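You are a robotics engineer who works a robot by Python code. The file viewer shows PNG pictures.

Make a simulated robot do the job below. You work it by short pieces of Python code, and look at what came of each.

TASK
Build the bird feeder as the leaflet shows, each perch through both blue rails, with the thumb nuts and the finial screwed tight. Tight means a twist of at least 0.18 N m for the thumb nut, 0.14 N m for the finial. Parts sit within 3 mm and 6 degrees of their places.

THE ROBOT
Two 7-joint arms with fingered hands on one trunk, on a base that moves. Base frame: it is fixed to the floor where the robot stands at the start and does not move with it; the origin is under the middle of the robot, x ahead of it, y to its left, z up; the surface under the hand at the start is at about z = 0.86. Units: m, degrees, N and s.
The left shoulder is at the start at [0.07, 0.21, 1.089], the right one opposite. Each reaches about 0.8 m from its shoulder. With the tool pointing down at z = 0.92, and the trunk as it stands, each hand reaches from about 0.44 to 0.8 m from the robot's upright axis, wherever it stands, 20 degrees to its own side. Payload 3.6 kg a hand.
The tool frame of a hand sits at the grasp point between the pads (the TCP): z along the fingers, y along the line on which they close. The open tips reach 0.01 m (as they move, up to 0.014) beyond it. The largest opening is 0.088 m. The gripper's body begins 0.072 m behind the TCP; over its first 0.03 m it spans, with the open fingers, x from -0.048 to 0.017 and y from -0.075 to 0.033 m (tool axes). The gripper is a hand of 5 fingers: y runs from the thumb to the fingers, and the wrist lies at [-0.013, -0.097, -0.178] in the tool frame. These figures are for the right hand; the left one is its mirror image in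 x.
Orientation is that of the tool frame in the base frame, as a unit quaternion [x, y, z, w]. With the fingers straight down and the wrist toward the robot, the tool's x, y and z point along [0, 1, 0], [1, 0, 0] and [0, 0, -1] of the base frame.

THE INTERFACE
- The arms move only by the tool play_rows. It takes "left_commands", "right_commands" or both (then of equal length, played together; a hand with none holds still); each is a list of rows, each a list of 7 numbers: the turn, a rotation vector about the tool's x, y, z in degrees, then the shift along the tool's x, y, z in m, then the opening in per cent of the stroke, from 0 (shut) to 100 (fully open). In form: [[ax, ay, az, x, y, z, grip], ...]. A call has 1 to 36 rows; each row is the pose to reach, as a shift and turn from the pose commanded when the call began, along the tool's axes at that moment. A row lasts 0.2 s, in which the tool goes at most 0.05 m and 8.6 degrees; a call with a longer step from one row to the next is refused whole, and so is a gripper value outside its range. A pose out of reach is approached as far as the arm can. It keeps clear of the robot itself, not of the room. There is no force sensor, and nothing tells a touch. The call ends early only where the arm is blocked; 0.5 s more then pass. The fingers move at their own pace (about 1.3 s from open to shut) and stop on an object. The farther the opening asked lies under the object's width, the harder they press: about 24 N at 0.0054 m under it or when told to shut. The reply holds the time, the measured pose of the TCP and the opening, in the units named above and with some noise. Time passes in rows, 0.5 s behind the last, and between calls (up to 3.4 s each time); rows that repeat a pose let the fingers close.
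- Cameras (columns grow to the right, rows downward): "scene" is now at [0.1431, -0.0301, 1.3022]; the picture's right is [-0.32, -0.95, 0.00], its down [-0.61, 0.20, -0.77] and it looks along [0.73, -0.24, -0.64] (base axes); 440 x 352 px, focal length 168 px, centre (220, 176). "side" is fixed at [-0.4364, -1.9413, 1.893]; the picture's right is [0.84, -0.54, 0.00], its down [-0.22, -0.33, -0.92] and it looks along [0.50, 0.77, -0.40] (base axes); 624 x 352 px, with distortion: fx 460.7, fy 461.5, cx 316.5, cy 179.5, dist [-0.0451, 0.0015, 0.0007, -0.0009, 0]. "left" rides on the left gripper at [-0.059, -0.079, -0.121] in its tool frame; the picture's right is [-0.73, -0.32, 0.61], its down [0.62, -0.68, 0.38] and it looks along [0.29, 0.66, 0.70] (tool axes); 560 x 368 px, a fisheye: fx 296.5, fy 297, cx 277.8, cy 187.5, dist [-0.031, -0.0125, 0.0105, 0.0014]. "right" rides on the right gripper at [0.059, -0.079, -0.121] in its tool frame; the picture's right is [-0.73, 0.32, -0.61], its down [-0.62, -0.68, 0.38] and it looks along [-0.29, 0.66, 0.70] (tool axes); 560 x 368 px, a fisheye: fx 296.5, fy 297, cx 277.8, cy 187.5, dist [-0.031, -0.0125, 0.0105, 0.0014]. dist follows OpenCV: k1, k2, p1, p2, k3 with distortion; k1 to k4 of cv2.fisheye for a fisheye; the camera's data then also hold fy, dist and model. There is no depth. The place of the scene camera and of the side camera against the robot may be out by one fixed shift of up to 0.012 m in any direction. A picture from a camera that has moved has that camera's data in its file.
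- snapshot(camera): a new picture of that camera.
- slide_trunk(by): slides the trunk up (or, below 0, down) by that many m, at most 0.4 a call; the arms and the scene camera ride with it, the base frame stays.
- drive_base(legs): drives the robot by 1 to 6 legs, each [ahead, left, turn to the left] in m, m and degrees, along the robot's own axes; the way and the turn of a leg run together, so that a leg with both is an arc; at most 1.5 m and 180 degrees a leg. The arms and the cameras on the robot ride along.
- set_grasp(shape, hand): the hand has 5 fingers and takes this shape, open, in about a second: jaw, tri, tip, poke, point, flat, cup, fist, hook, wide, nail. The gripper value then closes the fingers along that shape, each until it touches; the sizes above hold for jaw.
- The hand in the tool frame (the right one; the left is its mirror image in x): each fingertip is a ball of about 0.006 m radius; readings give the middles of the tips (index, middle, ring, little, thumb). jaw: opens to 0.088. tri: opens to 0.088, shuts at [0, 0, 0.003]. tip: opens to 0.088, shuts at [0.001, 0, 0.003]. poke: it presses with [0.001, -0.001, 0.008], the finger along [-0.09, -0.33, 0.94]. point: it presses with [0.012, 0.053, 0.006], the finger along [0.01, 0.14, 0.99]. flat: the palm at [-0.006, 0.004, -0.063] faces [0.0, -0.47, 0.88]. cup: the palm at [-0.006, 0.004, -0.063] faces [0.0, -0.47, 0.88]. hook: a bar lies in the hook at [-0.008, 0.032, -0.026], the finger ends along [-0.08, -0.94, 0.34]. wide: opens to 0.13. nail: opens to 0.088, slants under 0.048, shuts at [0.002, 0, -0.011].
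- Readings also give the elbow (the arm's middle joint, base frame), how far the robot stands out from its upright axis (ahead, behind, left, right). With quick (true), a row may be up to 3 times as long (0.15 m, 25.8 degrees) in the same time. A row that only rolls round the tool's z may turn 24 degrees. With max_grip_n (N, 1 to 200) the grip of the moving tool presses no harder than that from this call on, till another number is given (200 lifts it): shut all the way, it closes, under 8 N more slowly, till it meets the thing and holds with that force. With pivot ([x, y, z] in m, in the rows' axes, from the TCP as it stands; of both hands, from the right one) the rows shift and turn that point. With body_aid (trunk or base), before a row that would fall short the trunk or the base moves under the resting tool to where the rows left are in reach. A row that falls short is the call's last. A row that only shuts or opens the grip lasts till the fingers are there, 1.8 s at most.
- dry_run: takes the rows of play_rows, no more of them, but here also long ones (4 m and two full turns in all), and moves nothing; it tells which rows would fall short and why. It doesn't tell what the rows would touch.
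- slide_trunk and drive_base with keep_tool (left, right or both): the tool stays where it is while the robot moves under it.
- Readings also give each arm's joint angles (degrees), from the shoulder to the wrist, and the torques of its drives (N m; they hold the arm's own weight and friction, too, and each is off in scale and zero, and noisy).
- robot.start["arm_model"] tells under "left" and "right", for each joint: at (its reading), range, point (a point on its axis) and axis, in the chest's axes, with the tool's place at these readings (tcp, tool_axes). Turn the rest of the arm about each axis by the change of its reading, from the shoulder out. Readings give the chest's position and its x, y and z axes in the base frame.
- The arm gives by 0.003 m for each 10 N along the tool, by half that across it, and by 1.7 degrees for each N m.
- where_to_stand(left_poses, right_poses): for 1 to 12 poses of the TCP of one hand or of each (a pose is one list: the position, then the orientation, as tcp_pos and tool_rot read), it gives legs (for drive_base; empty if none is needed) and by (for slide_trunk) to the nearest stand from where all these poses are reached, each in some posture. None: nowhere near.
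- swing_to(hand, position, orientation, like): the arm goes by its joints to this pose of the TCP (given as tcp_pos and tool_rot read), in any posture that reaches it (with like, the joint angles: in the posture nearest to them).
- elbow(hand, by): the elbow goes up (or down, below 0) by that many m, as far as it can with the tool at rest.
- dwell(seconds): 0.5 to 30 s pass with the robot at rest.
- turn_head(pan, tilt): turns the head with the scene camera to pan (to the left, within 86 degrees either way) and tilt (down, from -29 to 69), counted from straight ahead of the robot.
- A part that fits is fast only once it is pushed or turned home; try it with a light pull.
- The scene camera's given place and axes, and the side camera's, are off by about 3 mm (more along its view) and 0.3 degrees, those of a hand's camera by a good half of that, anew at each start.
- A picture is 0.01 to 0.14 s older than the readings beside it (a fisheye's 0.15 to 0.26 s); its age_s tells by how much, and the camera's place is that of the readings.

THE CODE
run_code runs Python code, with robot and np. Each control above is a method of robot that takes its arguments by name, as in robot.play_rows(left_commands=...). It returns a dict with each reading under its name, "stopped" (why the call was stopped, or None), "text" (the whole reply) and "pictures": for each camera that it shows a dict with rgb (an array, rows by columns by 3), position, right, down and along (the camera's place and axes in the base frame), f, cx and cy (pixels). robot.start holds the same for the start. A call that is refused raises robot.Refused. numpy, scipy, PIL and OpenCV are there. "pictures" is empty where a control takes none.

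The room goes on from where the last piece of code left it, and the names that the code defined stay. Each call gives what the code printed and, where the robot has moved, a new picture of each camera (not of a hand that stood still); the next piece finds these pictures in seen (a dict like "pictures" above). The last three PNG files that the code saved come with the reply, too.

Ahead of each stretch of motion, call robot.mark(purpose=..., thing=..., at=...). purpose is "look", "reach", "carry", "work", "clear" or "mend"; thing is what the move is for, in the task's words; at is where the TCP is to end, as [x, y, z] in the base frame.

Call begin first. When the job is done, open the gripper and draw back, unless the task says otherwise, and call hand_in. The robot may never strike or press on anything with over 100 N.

Request:
begin()

```text
The code runs in /workdir/runs/start0.
time: 0.0
left_tcp_pos: [0.5567, 0.1846, 1.1154]
left_tool_rot: [0.707, 0.707, -0.001, 0.0]
left_opening: 0.0878
left_shape: jaw
left_fingertips: [[-0.0045, 0.0489, 0.0019], [0.0084, 0.0499, 0.0028], [0.0235, 0.0506, 0.0003], [0.0352, 0.0481, -0.0158], [-0.0008, -0.0497, 0.0015]]
left_joint angles: [122.5, 45.4, -96.3, 97.5, 85.5, -80.9, 52.7]
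left_joint torques: [14.53, -3.68, 7.45, -2.66, -0.35, 0.38, 0.08]
left_elbow: [0.2736, 0.4074, 1.2125]
right_tcp_pos: [0.5163, -0.2404, 1.0707]
right_tool_rot: [0.707, 0.708, 0.0, -0.001]
right_opening: 0.0876
right_shape: jaw
right_fingertips: [[0.0047, 0.0494, 0.0019], [-0.0093, 0.0495, 0.0035], [-0.0227, 0.0501, 0.0], [-0.0362, 0.0484, -0.0162], [-0.0006, -0.0493, 0.0013]]
right_joint angles: [118.0, 60.4, -93.7, 112.0, 81.4, -80.9, 52.4]
right_joint torques: [10.88, -3.25, 5.25, -1.83, -0.35, 0.33, 0.14]
right_elbow: [0.2282, -0.4623, 1.1707]
trunk travel left (down, up): [-0.625, 0.315]
robot x, y, heading: [0.0006, 0.002, 0.1]
stands out: [0.621, 0.267, 0.477, 0.53]
chest position: [0.0034, 0.0001, 1.0893]
chest axes: [[1.0, 0.0, -0.0028], [0.0, 1.0, 0.0003], [0.0028, -0.0003, 1.0]]
head pan, tilt: [-18.4, 39.9]
at 0 s; pictures: scene, right, left, side
```

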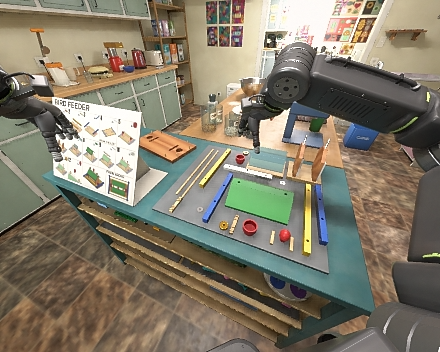

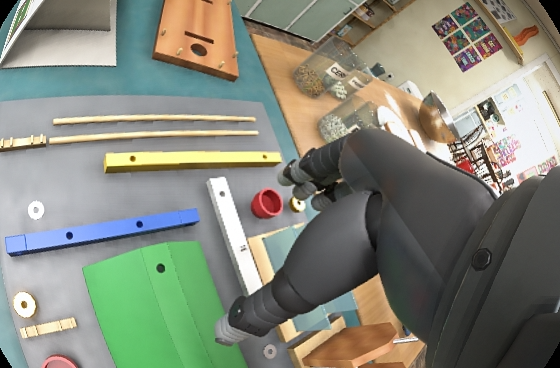

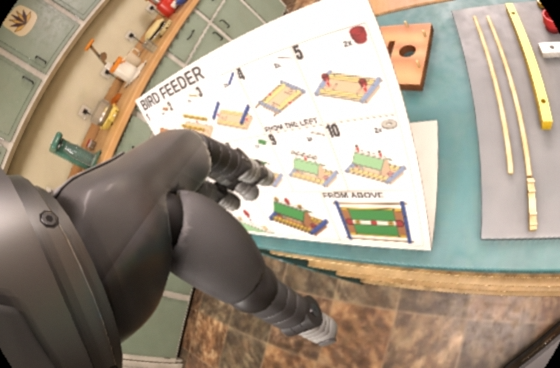

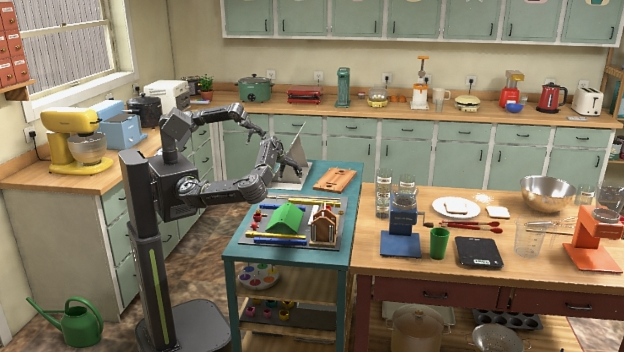

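```python
import numpy as np, cv2, os
from PIL import Image
print(os.getcwd(), os.listdir('.'))
st=robot.start
print(st.keys())
for k,v in st['pictures'].items():
    print(k,{a:b for a,b in v.items() if a!='rgb'})
print(st['arm_model'])
def up(rgb,name,box=None,s=3):
    im=Image.fromarray(np.asarray(rgb).astype(np.uint8))
    if box: im=im.crop(box)
    im=im.resize((int(im.width*s),int(im.height*s)),Image.LANCZOS); im.save(name); return name
up(st['pictures']['scene']['rgb'],'a.png',(30,80,350,290),4.5)
up(st['pictures']['left']['rgb'],'b.png',(120,0,460,270),4)
up(st['pictures']['right']['rgb'],'c.png',None,2.6)
```

```text
/workdir/runs/start0 ['now.json', '.link', '.new', '.mark', '.shown', 'printed.txt', 'pics']
dict_keys(['stopped', 'text', 'time', 'left_tcp_pos', 'left_tool_rot', 'left_opening', 'left_shape', 'left_fingertips', 'left_joint angles', 'left_joint torques', 'left_elbow', 'right_tcp_pos', 'right_tool_rot', 'right_opening', 'right_shape', 'right_fingertips', 'right_joint angles', 'right_joint torques', 'right_elbow', 'trunk travel left (down, up)', 'robot x, y, heading', 'stands out', 'chest position', 'chest axes', 'head pan, tilt', 'pictures', 'arm_model'])
scene {'position': array([ 0.1431, -0.0301,  1.3022]), 'right': array([-3.157e-01, -9.488e-01,  6.000e-04]), 'down': array([-0.6108,  0.2027, -0.7654]), 'along': array([ 0.7261, -0.242 , -0.6436]), 'f': 168.3, 'cx': 220.0, 'cy': 176.0, 'age_s': 0.099}
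right {'position': array([ 0.4363, -0.1817,  1.19  ]), 'right': array([ 0.3234, -0.726 ,  0.6069]), 'down': array([-0.6815, -0.6236, -0.3828]), 'along': array([ 0.6565, -0.2898, -0.6965]), 'f': 296.5, 'cx': 277.8, 'cy': 187.5, 'fy': 297.0, 'dist': array([-0.031 , -0.0125,  0.0105,  0.0014]), 'model': 'fisheye', 'age_s': 0.231}
left {'position': array([0.4792, 0.1262, 1.2363]), 'right': array([-0.3234, -0.7256, -0.6074]), 'down': array([-0.682 ,  0.6237, -0.3819]), 'along': array([ 0.656 ,  0.2908, -0.6966]), 'f': 296.5, 'cx': 277.8, 'cy': 187.5, 'fy': 297.0, 'dist': array([-0.031 , -0.0125,  0.0105,  0.0014]), 'model': 'fisheye', 'age_s': 0.235}
side {'position': array([-0.4364, -1.9413,  1.893 ]), 'right': array([ 0.8399, -0.5427,  0.    ]), 'down': array([-0.2158, -0.334 , -0.9175]), 'along': array([ 0.498 ,  0.7706, -0.3976]), 'f': 460.7, 'cx': 316.5, 'cy': 179.5, 'fy': 461.5, 'dist': array([-0.0451,  0.0015,  0.0007, -0.0009,  0.    ]), 'model': 'radial', 'age_s': 0.112}
{'left': {'at': [122.51, 45.36, -96.33, 97.52, 85.5, -80.94, 52.7], 'range': [[-66.0, 170.0], [-23.0, 147.0], [-147.0, 147.0], [2.0, 144.0], [-164.0, 164.0], [-81.0, 81.0], [-172.0, 172.0]], 'point': [[0.067, 0.1427, 0.0003], [0.067, 0.2106, 0.0003], [0.1214, 0.2761, 0.0352], [0.2675, 0.4086, 0.125], [0.3403, 0.3533, 0.1591], [0.4536, 0.1977, 0.2061], [0.4869, 0.1977, 0.1623]], 'axis': [[0.0, -1.0, 0.0003], [-0.5398, 0.0002, 0.8418], [-0.5914, -0.7117, -0.3791], [0.4705, 0.0772, -0.879], [-0.5718, 0.7854, -0.2371], [-0.633, -0.6063, -0.4814], [-0.6054, 0.0001, 0.796]], 'slides': [False, False, False, False, False, False, False], 'tcp': [0.5513, 0.1851, 0.0287], 'tool_axes': [[-0.0002, 1.0, -0.0003], [1.0, 0.0002, 0.0044], [0.0044, -0.0003, -1.0]]}, 'right': {'at': [117.96, 60.37, -93.71, 111.99, 81.35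, -80.94, 52.45], 'range': [[-66.0, 170.0], [-23.0, 147.0], [-147.0, 147.0], [2.0, 144.0], [-164.0, 164.0], [-81.0, 81.0], [-172.0, 172.0]], 'point': [[0.067, -0.1421, 0.0004], [0.067, -0.21, 0.0004], [0.1071, -0.29, 0.0219], [0.2239, -0.4623, 0.0822], [0.2979, -0.4074, 0.1146], [0.4116, -0.2523, 0.1619], [0.4449, -0.2523, 0.1181]], 'axis': [[0.0, -1.0, 0.0003], [0.4714, -0.0002, -0.8819], [0.4361, -0.8692, 0.2333], [-0.4208, 0.0322, 0.9066], [0.5744, 0.783, 0.2388], [0.6309, -0.6093, 0.4804], [0.6055, -0.0005, -0.7958]], 'slides': [False, False, False, False, False, False, False], 'tcp': [0.5093, -0.2398, -0.0155], 'tool_axes': [[0.0, 1.0, -0.0005], [1.0, 0.0, 0.0046], [0.0046, -0.0005, -1.0]]}}
at 0 s; pictures: a.png, b.png, c.png
```

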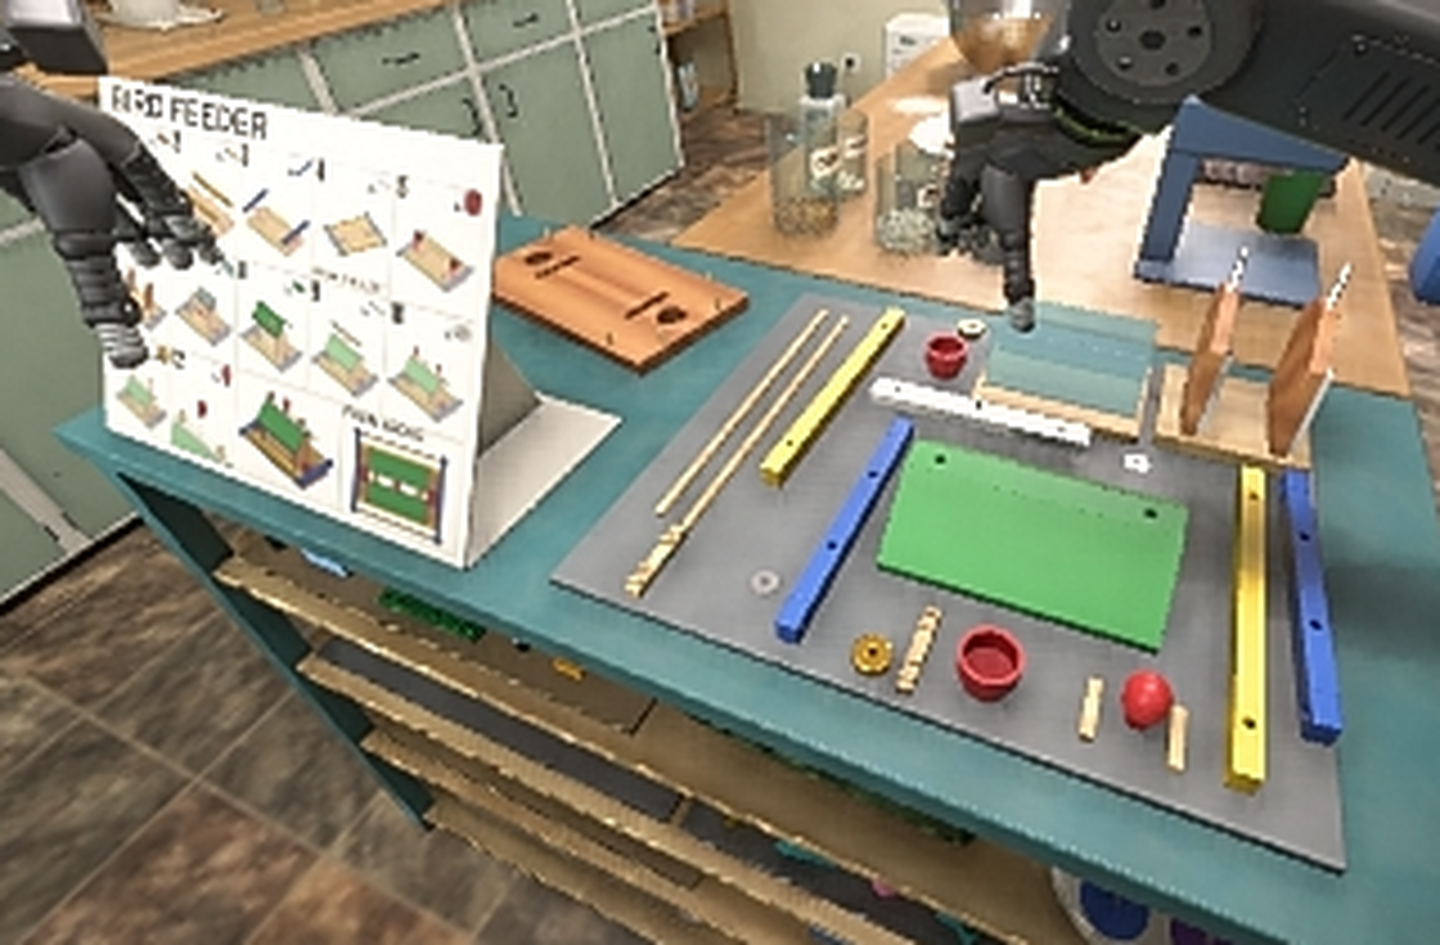

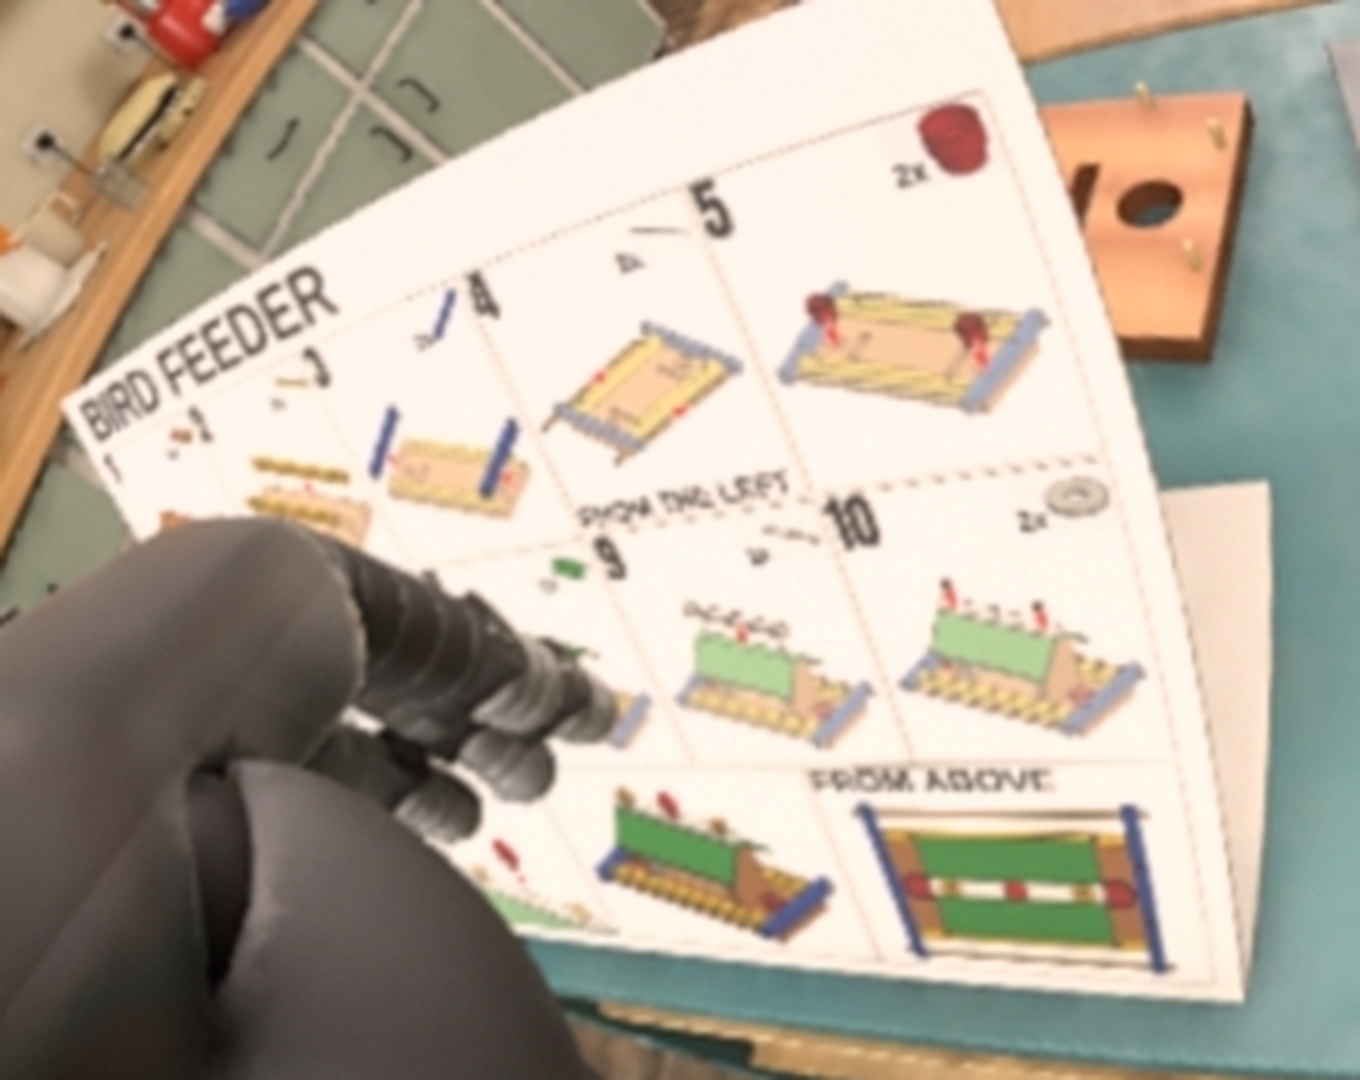

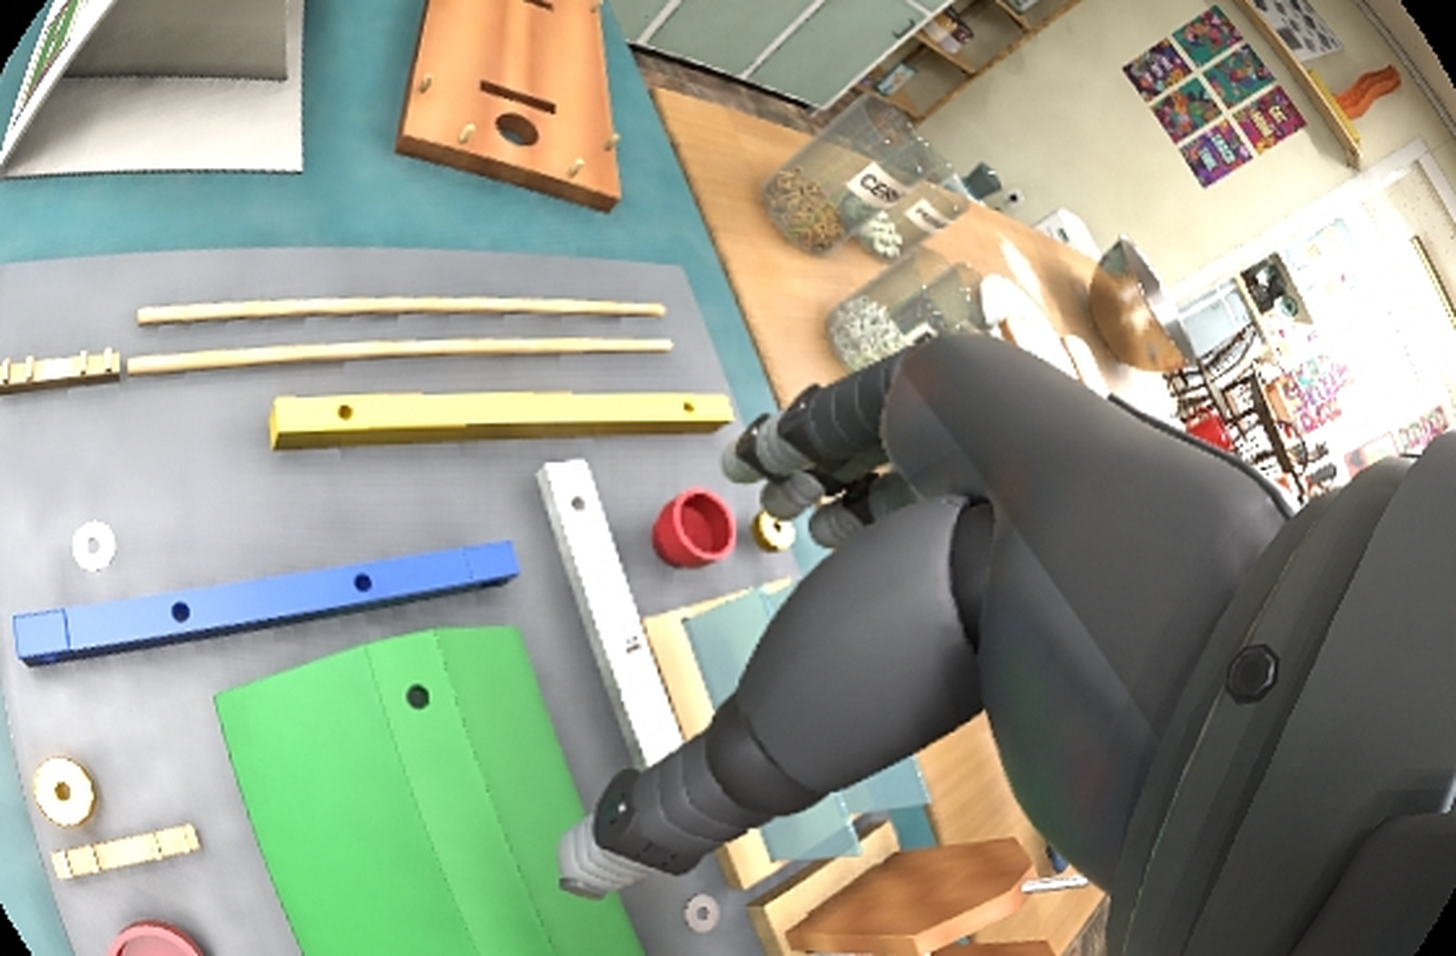

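```python
from scipy.spatial.transform import Rotation as Rot
from PIL import ImageDraw
def proj(c,P):
    P=np.asarray(P,float); d=P-c['position']
    x=d@c['right']; y=d@c['down']; z=d@c['along']
    f=c['f']; fy=c.get('fy',f); m=c.get('model')
    if m=='fisheye':
        r=np.hypot(x,y); th=np.arctan2(r,z); k=c['dist']
        td=th*(1+k[0]*th**2+k[1]*th**4+k[2]*th**6+k[3]*th**8)
        s=td/np.maximum(r,1e-12); u=x*s; v=y*s
    else:
        z=np.where(z>1e-6,z,1e-6); u=x/z; v=y/z
        if m=='radial':
            k1,k2,p1,p2,k3=c['dist']; r2=u*u+v*v; q=1+k1*r2+k2*r2**2+k3*r2**3
            u,v=u*q+2*p1*u*v+p2*(r2+2*u*u), v*q+p1*(r2+2*v*v)+2*p2*u*v
    return np.stack([c['cx']+f*u,c['cy']+fy*v],-1)
def ray(c,uv):
    uv=np.asarray(uv,float); f=c['f']; fy=c.get('fy',f); m=c.get('model')
    u=(uv[...,0]-c['cx'])/f; v=(uv[...,1]-c['cy'])/fy
    if m=='fisheye':
        td=np.hypot(u,v); th=td.copy(); k=c['dist']
        for _ in range(20): th=td/(1+k[0]*th**2+k[1]*th**4+k[2]*th**6+k[3]*th**8)
        s=np.sin(th)/np.maximum(td,1e-12); x,y,z=u*s,v*s,np.cos(th)
    else:
        x,y=u.copy(),v.copy()
        if m=='radial':
            k1,k2,p1,p2,k3=c['dist']
            for _ in range(20):
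                r2=x*x+y*y; q=1+k1*r2+k2*r2**2+k3*r2**3
                x,y=(u-2*p1*x*y-p2*(r2+2*x*x))/q,(v-p1*(r2+2*y*y)-2*p2*x*y)/q
        z=np.ones_like(x)
    d=np.asarray(x)[...,None]*c['right']+np.asarray(y)[...,None]*c['down']+np.asarray(z)[...,None]*c['along']
    return d/np.linalg.norm(d,axis=-1,keepdims=True)
def onz(c,uv,z):
    d=ray(c,uv); t=(z-c['position'][2])/d[...,2]; return c['position']+d*np.asarray(t)[...,None]
def tri(obs):
    A=np.zeros((3,3));b=np.zeros(3)
    for c,uv in obs:
        d=ray(c,uv); M=np.eye(3)-np.outer(d,d); A+=M; b+=M@c['position']
    P=np.linalg.solve(A,b)
    return P,[np.round(proj(c,P)-np.array(uv),1) for c,uv in obs]
def warp(c,P,interp=cv2.INTER_CUBIC):
    uv=proj(c,P).astype(np.float32)
    return cv2.remap(np.asarray(c['rgb']).astype(np.uint8),uv[...,0],uv[...,1],interp)
def top(c,z,xr,yr,res=0.0005,name=None,grid=0.05):
    # picture up = +x, picture left = +y
    xs=np.arange(xr[1],xr[0],-res); ys=np.arange(yr[1],yr[0],-res)
    X,Y=np.meshgrid(xs,ys,indexing='ij'); P=np.stack([X,Y,np.full_like(X,z)],-1)
    im=warp(c,P)
    if grid:
        im=im.copy()
        for x in np.arange(np.ceil(xr[0]/grid)*grid,xr[1],grid):
            r=int(round((xr[1]-x)/res))
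            for y in np.arange(np.ceil(yr[0]/grid)*grid,yr[1],grid):
                cc=int(round((yr[1]-y)/res)); cv2.drawMarker(im,(cc,r),(255,0,255),cv2.MARKER_CROSS,7,1)
            cv2.putText(im,'%.3f'%x,(2,r+4),cv2.FONT_HERSHEY_SIMPLEX,0.42,(255,0,255),1)
        for y in np.arange(np.ceil(yr[0]/grid)*grid,yr[1],grid):
            cc=int(round((yr[1]-y)/res)); cv2.putText(im,'%.3f'%y,(cc-22,12),cv2.FONT_HERSHEY_SIMPLEX,0.42,(255,0,255),1)
    if name: Image.fromarray(im).save(name)
    return im
def snap(cam,n=1):
    ps=[robot.snapshot(camera=cam)['pictures'][cam] for _ in range(n)]
    c=dict(ps[-1])
    c['rgb']=np.clip(np.mean([np.asarray(p['rgb'],float) for p in ps],0)+0.5,0,255).astype(np.uint8)
    for k in ['position','right','down','along']:
        v=np.mean([p[k] for p in ps],0); c[k]=v if k=='position' else v/np.linalg.norm(v)
    return c
import time
t=time.time()
S0=snap('scene',4); R0=snap('right',4); L0=snap('left',4); D0=snap('side',4)
print(time.time()-t)
r=robot.snapshot(camera='scene'); print(r['text'])
top(S0,0.86,(0.3,0.9),(-0.55,0.55),0.0008,'a.png')
top(R0,0.86,(0.3,0.9),(-0.55,0.55),0.0008,'b.png')
up(D0['rgb'],'c.png',(200,110,400,280),7)
```

```text
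17.74234414100647
taken
at 0 s; pictures: a.png, b.png, c.png
```

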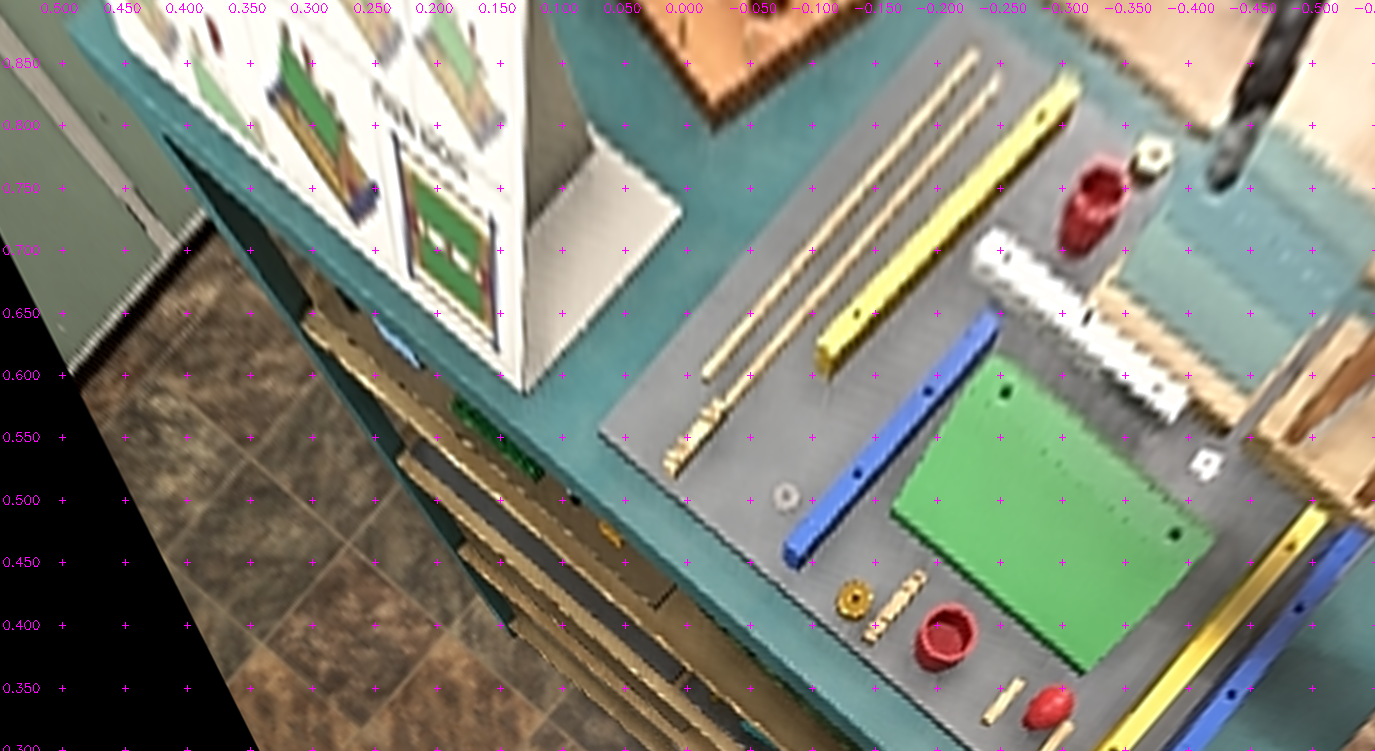

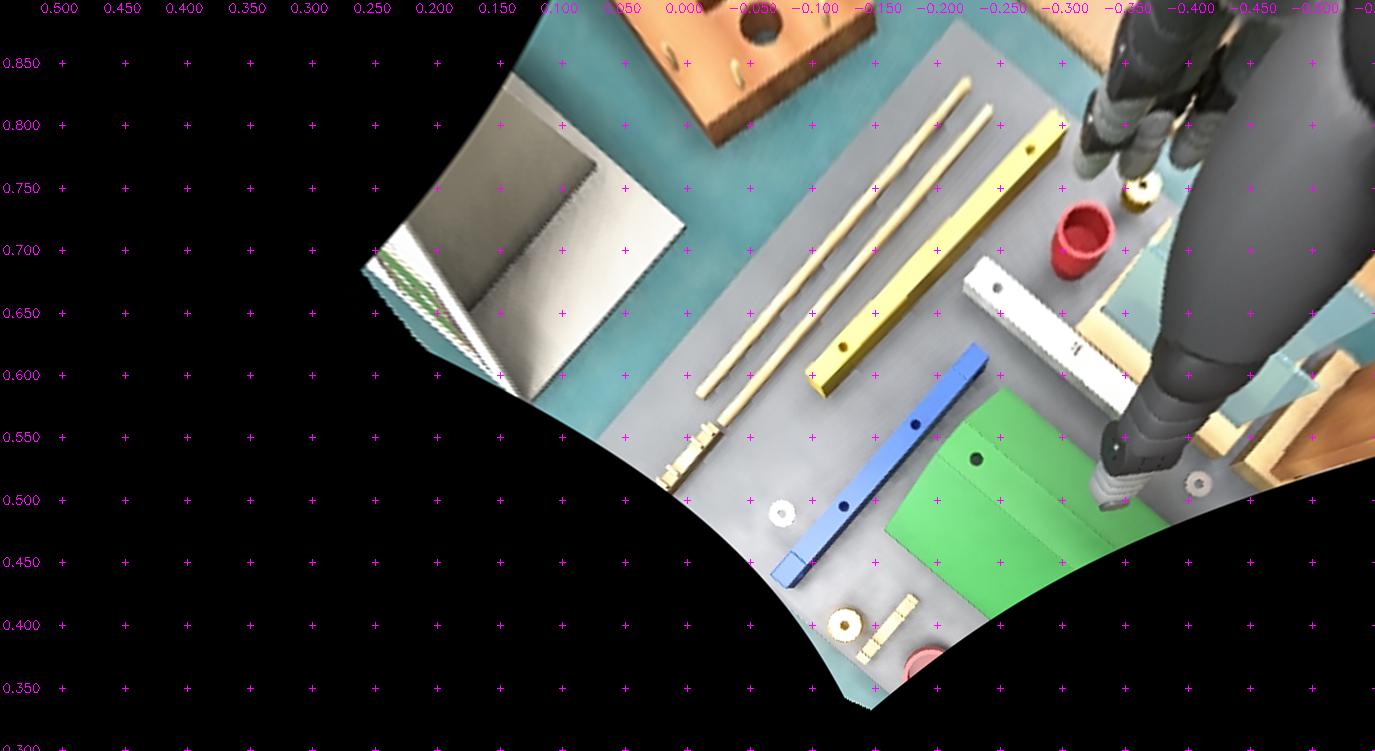

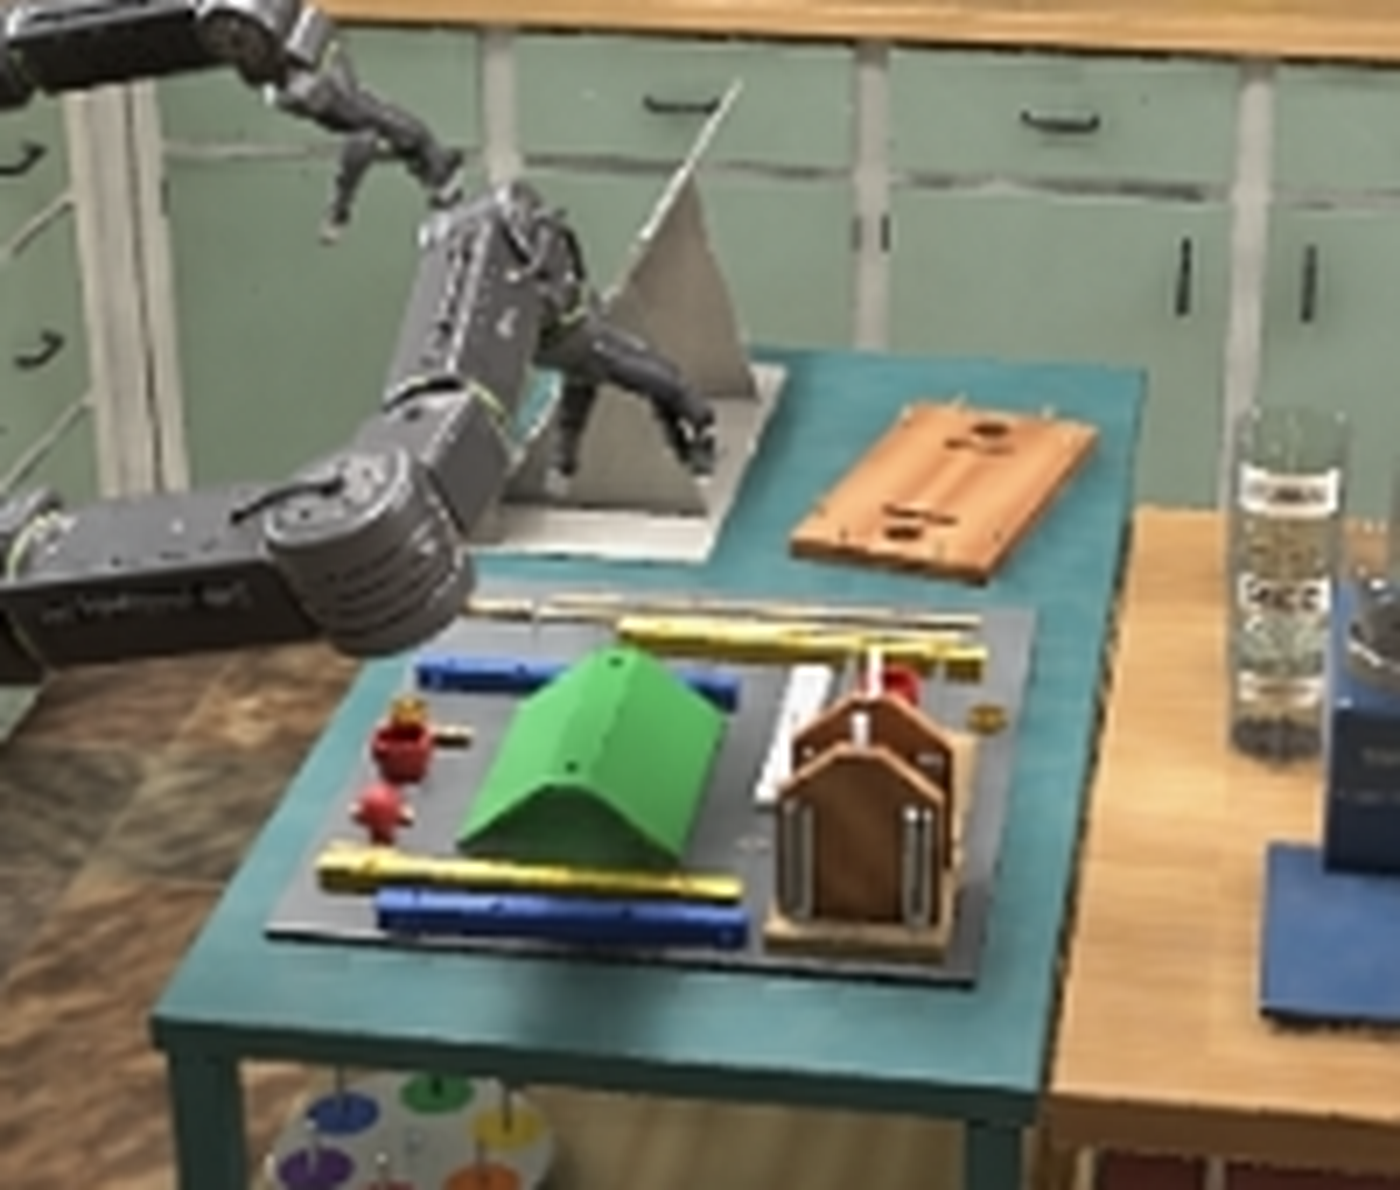

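```python
def crop(c,box,s,name,step=10,pts=None):
    rgb=np.asarray(c['rgb'] if isinstance(c,dict) else c).astype(np.uint8)
    x0,y0,x1,y1=box
    W=int((x1-x0)*s);H=int((y1-y0)*s)
    # output pixel (i,j) <-> source (x0+i/s, y0+j/s), pixel centres at integers
    M=np.array([[1/s,0,x0],[0,1/s,y0]],np.float32)
    im=cv2.warpAffine(rgb,M,(W,H),flags=cv2.INTER_LANCZOS4|cv2.WARP_INVERSE_MAP)
    if step:
        for x in range(int(np.ceil(x0/step)*step),int(x1),step):
            i=int((x-x0)*s); cv2.line(im,(i,0),(i,6),(255,0,255),1); cv2.putText(im,str(x),(i-10,18),cv2.FONT_HERSHEY_SIMPLEX,0.36,(255,0,255),1)
        for y in range(int(np.ceil(y0/step)*step),int(y1),step):
            j=int((y-y0)*s); cv2.line(im,(0,j),(6,j),(255,0,255),1); cv2.putText(im,str(y),(8,j+4),cv2.FONT_HERSHEY_SIMPLEX,0.36,(255,0,255),1)
    if pts is not None:
        for p in np.reshape(pts,(-1,2)):
            cv2.drawMarker(im,(int(round((p[0]-x0)*s)),int(round((p[1]-y0)*s))),(0,255,255),cv2.MARKER_CROSS,9,1)
    if name: Image.fromarray(im).save(name)
    return im
def sc(x,y): return (30+x/4.5-0.5,80+y/4.5-0.5)
def rc(x,y): return (x/2.6-0.5,y/2.6-0.5)
def lc(x,y): return (120+x/4-0.5,y/4-0.5)
def dc(x,y): return (200+x/7-0.5,110+y/7-0.5)
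for n,o in dict(
 washer=[(S0,sc(764,582)),(R0,rc(94,545))],
 washer2=[(S0,sc(1136,462)),(R0,rc(702,913))],
 standcorner=[(S0,sc(620,418)),(R0,rc(302,170)),(L0,lc(1268,482)),(D0,dc(708,560))],
 matcorner=[(S0,sc(802,294)),(R0,rc(683,266)),(D0,dc(1035,608))],
 boardc=[(S0,sc(640,362)),(R0,rc(401,137)),(L0,lc(1197,340)),(D0,dc(790,540))],
 leafTR=[(S0,sc(500,147)),(D0,dc(640,238))],
 leafTL=[(S0,sc(100,78)),(L0,lc(62,402)),(D0,dc(740,80))],
 leafBR=[(S0,sc(465,568)),(L0,lc(1243,1000))],
 bluehole=[(S0,sc(832,546)),(R0,rc(180,611))],
 roofhole=[(S0,sc(940,459)),(R0,rc(417,696)),(D0,dc(614,661))],
 ).items():
    P,e=tri(o); print(n,P.round(4),e)
print(onz(S0,[sc(55,432),sc(553,580),sc(1345,868)],0.86))
print(onz(D0,[dc(152,1015),dc(1035,1092),dc(1145,370)],0.86))
```

```text
washer [ 0.4889 -0.0779  0.8754] [array([0.7, 0.3]), array([-0.5, -2.2])]
washer2 [ 0.5076 -0.3915  0.8855] [array([-0.2,  0.1]), array([0.5, 0.3])]
standcorner [0.7231 0.0041 0.86  ] [array([0.6, 1.5]), array([ 0.6, -0.9]), array([0.6, 1.4]), array([ 0.7, -1.1])]
matcorner [ 0.8757 -0.2128  0.8677] [array([0.8, 1.3]), array([-1.4, -0.6]), array([ 0.7, -1.4])]
boardc [ 0.7843 -0.0211  0.8741] [array([0.2, 1.9]), array([ 0.8, -1.1]), array([2.2, 1.5]), array([ 1. , -1.6])]
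leafTR [0.6817 0.0312 1.1227] [array([1.2, 2.5]), array([ 0.2, -1.4])]
leafTL [0.9583 0.3427 1.1249] [array([1.2, 0.8]), array([2.2, 1.5]), array([-0.1, -1.4])]
leafBR [0.579  0.1302 0.8671] [array([-0.4,  0.2]), array([ 0.4, -0.9])]
bluehole [ 0.4903 -0.1286  0.8945] [array([0.5, 0.2]), array([-0.5, -1.7])]
roofhole [ 0.515  -0.2205  0.9227] [array([0.6, 1.9]), array([-0.2, -0.2]), array([ 0.9, -1.2])]
[[ 0.87487503  0.49513496  0.86      ]
 [ 0.55413675  0.06949905  0.86      ]
 [ 0.21381096 -0.33141834  0.86      ]]
[[ 0.10886748 -0.37643489  0.86      ]
 [ 0.49721845 -0.72122739  0.86      ]
 [ 1.2431782   0.12794203  0.86      ]]
at 0 s; pictures: none, as the robot has not moved
```

```python
lib=r'''
import numpy as np
from scipy.spatial.transform import Rotation as Rot, Slerp
from scipy.optimize import least_squares
TH=np.radians(-41.3)
RT=Rot.from_euler('z',TH).as_matrix()   # table axes (u depth, v left, z) in base
def B(p): return np.asarray(p,float)@RT.T
def T(p): return np.asarray(p,float)@RT
AM=robot.start['arm_model']
def _rm(a,t):
    K=np.array([[0,-a[2],a[1]],[a[2],0,-a[0]],[-a[1],a[0],0]]); return np.eye(3)+np.sin(t)*K+(1-np.cos(t))*K@K
_AM={}
for h in AM:
    m=AM[h]; ax=np.array(m['axis']); ax/=np.linalg.norm(ax,axis=1,keepdims=True)
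    U,_,V=np.linalg.svd(np.array(m['tool_axes']).T)
    _AM[h]=dict(at=np.array(m['at']),ax=ax,pt=np.array(m['point']),tcp=np.array(m['tcp']),R=U@V,rng=np.array(m['range']))
def fk(h,q,full=False):
    m=_AM[h]; R=np.eye(3); t=np.zeros(3); pts=[]; axs=[]
    dq=np.radians(np.asarray(q,float)-m['at'])
    for i in range(7):
        p=m['pt'][i]; pts.append(R@p+t); axs.append(R@m['ax'][i])
        Ri=_rm(m['ax'][i],dq[i]); t=t+R@(p-Ri@p); R=R@Ri
    P=R@m['tcp']+t; Rt=R@m['R']
    return (P,Rt,np.array(pts),np.array(axs)) if full else (P,Rt)
def ik(h,P,R,q0,it=80,mar=1.0,center=0.0):
    m=_AM[h]; lo=m['rng'][:,0]+mar; hi=m['rng'][:,1]-mar; q=np.clip(np.array(q0,float),lo,hi)
    mid=(lo+hi)/2; half=(hi-lo)/2
    for k in range(it):
        p,r,pts,axs=fk(h,q,True)
        e=np.r_[P-p,0.3*Rot.from_matrix(R@r.T).as_rotvec()]
        if np.linalg.norm(e)<2e-4 and (center==0 or k>25): break
        J=np.r_[np.cross(axs,p-pts).T,0.3*axs.T]
        free=np.ones(7,bool)
        for _ in range(3):
            Jf=J*free
            Ji=Jf.T@np.linalg.inv(Jf@Jf.T+1e-4*np.eye(6))
            dq=Ji@e
            if center and k<25:
                g=-((q-mid)/half)**7*center; dq=dq+(np.eye(7)-Ji@Jf)@(g*free)
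            bad=((q<=lo+1e-6)&(dq<0))|((q>=hi-1e-6)&(dq>0))
            if not (bad&free).any(): break
            free&=~bad
        dq=np.degrees(dq); s=np.abs(dq).max()
        if s>15: dq*=15/s
        q=np.clip(q+dq,lo,hi)
    p,r=fk(h,q)
    return q,np.linalg.norm(P-p),np.degrees(Rot.from_matrix(R@r.T).magnitude())
def Rz(a): return Rot.from_euler('z',a,degrees=True).as_matrix()
def Ry(a): return Rot.from_euler('y',a,degrees=True).as_matrix()
def Rx(a): return Rot.from_euler('x',a,degrees=True).as_matrix()
RD=np.array([[0,1,0],[1,0,0],[0,0,-1.]]).T   # fingers down, wrist toward -x
CAMT={'left':dict(p=np.array([-0.059,-0.079,-0.121])),'right':dict(p=np.array([0.059,-0.079,-0.121]))}
'''
exec(lib); open('/workdir/lib1.py','w').write(lib)
for h in ['left','right']:
    R=Rot.from_quat(st[h+'_tool_rot']).as_matrix(); p=np.array(st[h+'_tcp_pos'])
    c={'left':L0,'right':R0}[h]
    print(h,R.T@(c['position']-p),[ (R.T@c[k]).round(4) for k in ['right','down','along']])
    print(fk(h,st[h+'_joint angles']))
print(T([[0.7843,-0.0211,0.874],[0.579,0.1302,0.867],[0.6817,0.0312,1.12],[0.9583,0.3427,1.12],[0.7231,0.0041,0.86],[0.8757,-0.2128,0.86],[0.109,-0.376,0.86],[0.497,-0.721,0.86],[1.243,0.128,0.86],[0.875,0.495,0.86]]).round(3))
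def topT(c,z,ur,vr,res=0.0005,name=None,grid=0.05,pts=None):
    c2=dict(c)
    for k in ['position','right','down','along']: c2[k]=T(c[k])
    im=top(c2,z,ur,vr,res,None,grid).copy()
    if pts is not None:
        for p in pts: cv2.drawMarker(im,(int(round((vr[1]-p[1])/res)),int(round((ur[1]-p[0])/res))),(0,255,255),cv2.MARKER_TILTED_CROSS,9,1)
    if name: Image.fromarray(im).save(name)
    return im
topT(S0,0.868,(0.25,1.0),(-0.3,1.05),0.001,'a.png')
topT(D0,0.868,(-0.5,1.5),(-0.4,1.6),0.002,'b.png',0.1)
topT(D0,0.0,(-1.0,2.0),(-1.0,2.0),0.003,'c.png',0.2)
import inspect
print([m for m in dir(robot) if not m.startswith('_')])
```

```text
left [-0.05857087 -0.07767087 -0.12070754] [array([-0.7247, -0.3225,  0.6089]), array([ 0.6242, -0.6815,  0.382 ]), array([0.2918, 0.6569, 0.6952])]
(array([0.55144627, 0.18526824, 0.02890477]), array([[-5.58869885e-04,  9.99987098e-01,  5.04886477e-03],
       [ 9.99998575e-01,  5.66905068e-04, -1.59019215e-03],
       [-1.59303386e-03,  5.04796887e-03, -9.99985990e-01]]))
right [ 0.05898162 -0.08008532 -0.1191037 ] [array([-0.7256,  0.3215, -0.6084]), array([-0.6232, -0.6819,  0.3829]), array([-0.2917,  0.657 ,  0.6951])]
(array([ 0.50920382, -0.23974871, -0.01517159]), array([[-9.74467097e-04,  9.99986074e-01,  5.18680952e-03],
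       [ 9.99999512e-01,  9.73612227e-04,  1.67338464e-04],
       [ 1.62286192e-04,  5.18697005e-03, -9.99986534e-01]]))
[[ 0.603  0.502  0.874]
 [ 0.349  0.48   0.867]
 [ 0.492  0.473  1.12 ]
 [ 0.494  0.89   1.12 ]
 [ 0.541  0.48   0.86 ]
 [ 0.798  0.418  0.86 ]
 [ 0.33  -0.211  0.86 ]
 [ 0.849 -0.214  0.86 ]
 [ 0.849  0.917  0.86 ]
 [ 0.331  0.949  0.86 ]]
['Refused', 'start']
at 0 s; pictures: a.png, b.png, c.png
```

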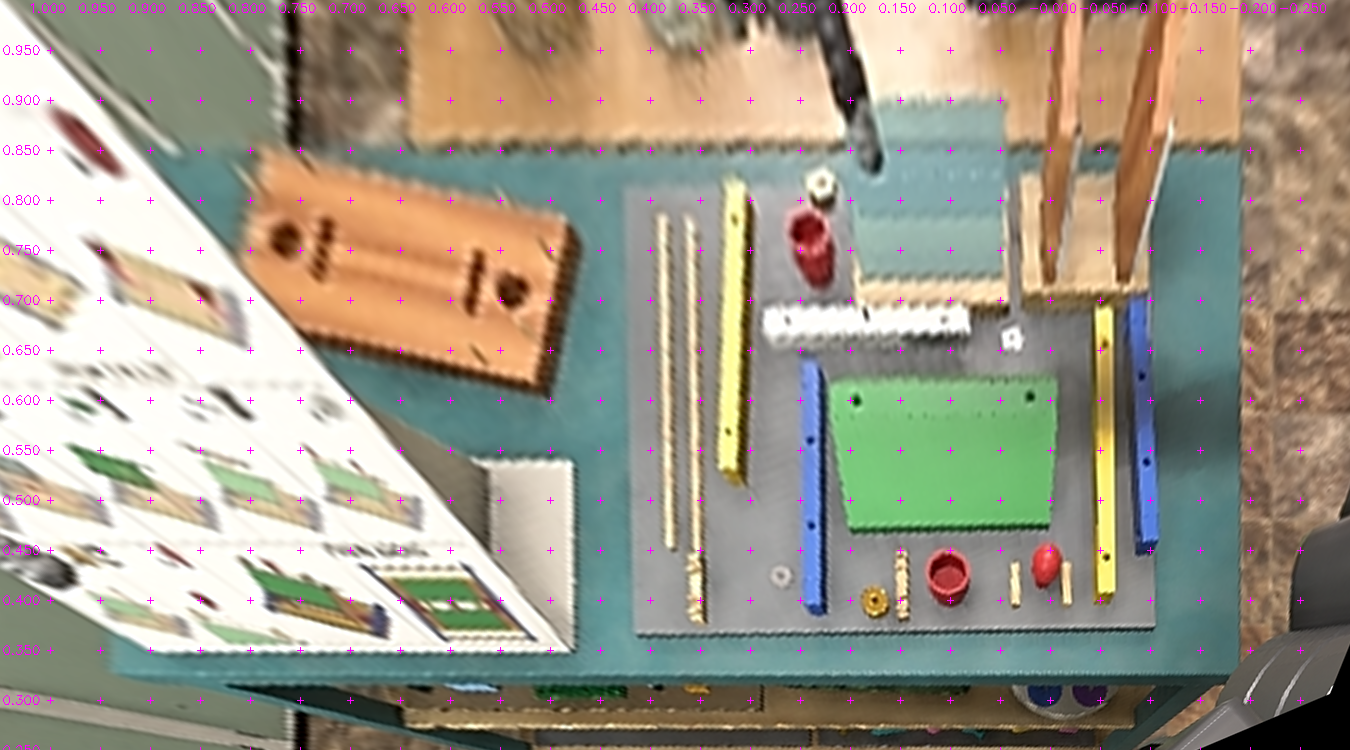

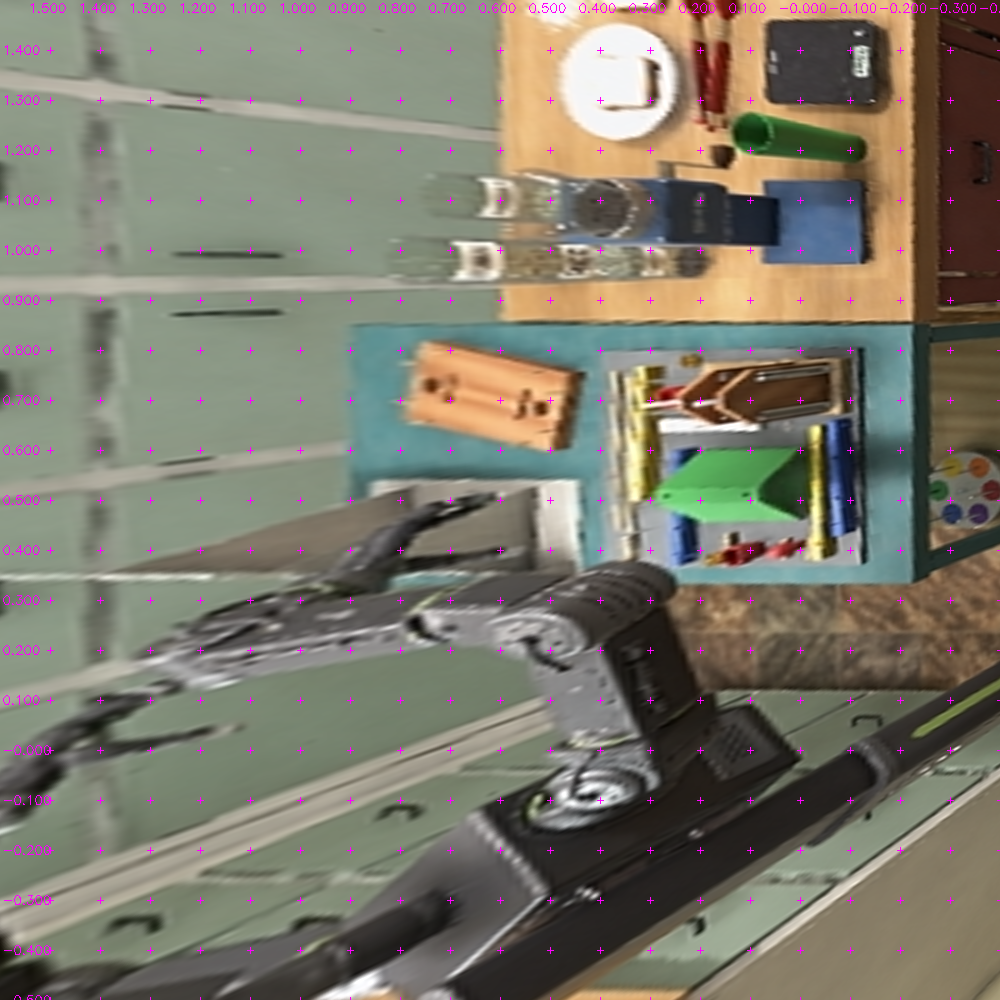

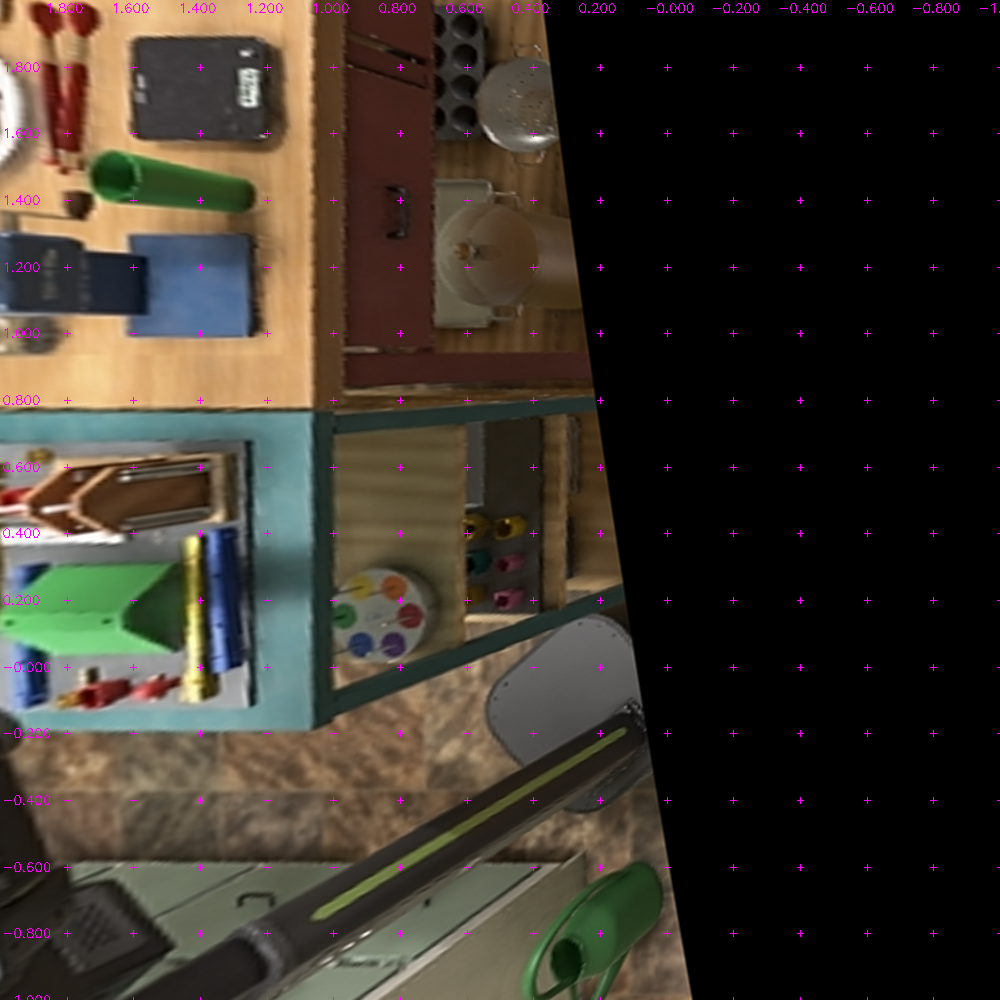

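```python
crop(D0,(90,90,330,352),5,'a.png',20)
crop(S0,(0,0,440,352),3.2,'b.png',20)
topT(S0,0.0,(-0.6,2.6),(-1.0,2.6),0.003,'c.png',0.2)
```

```text
at 0 s; pictures: a.png, b.png, c.png
```

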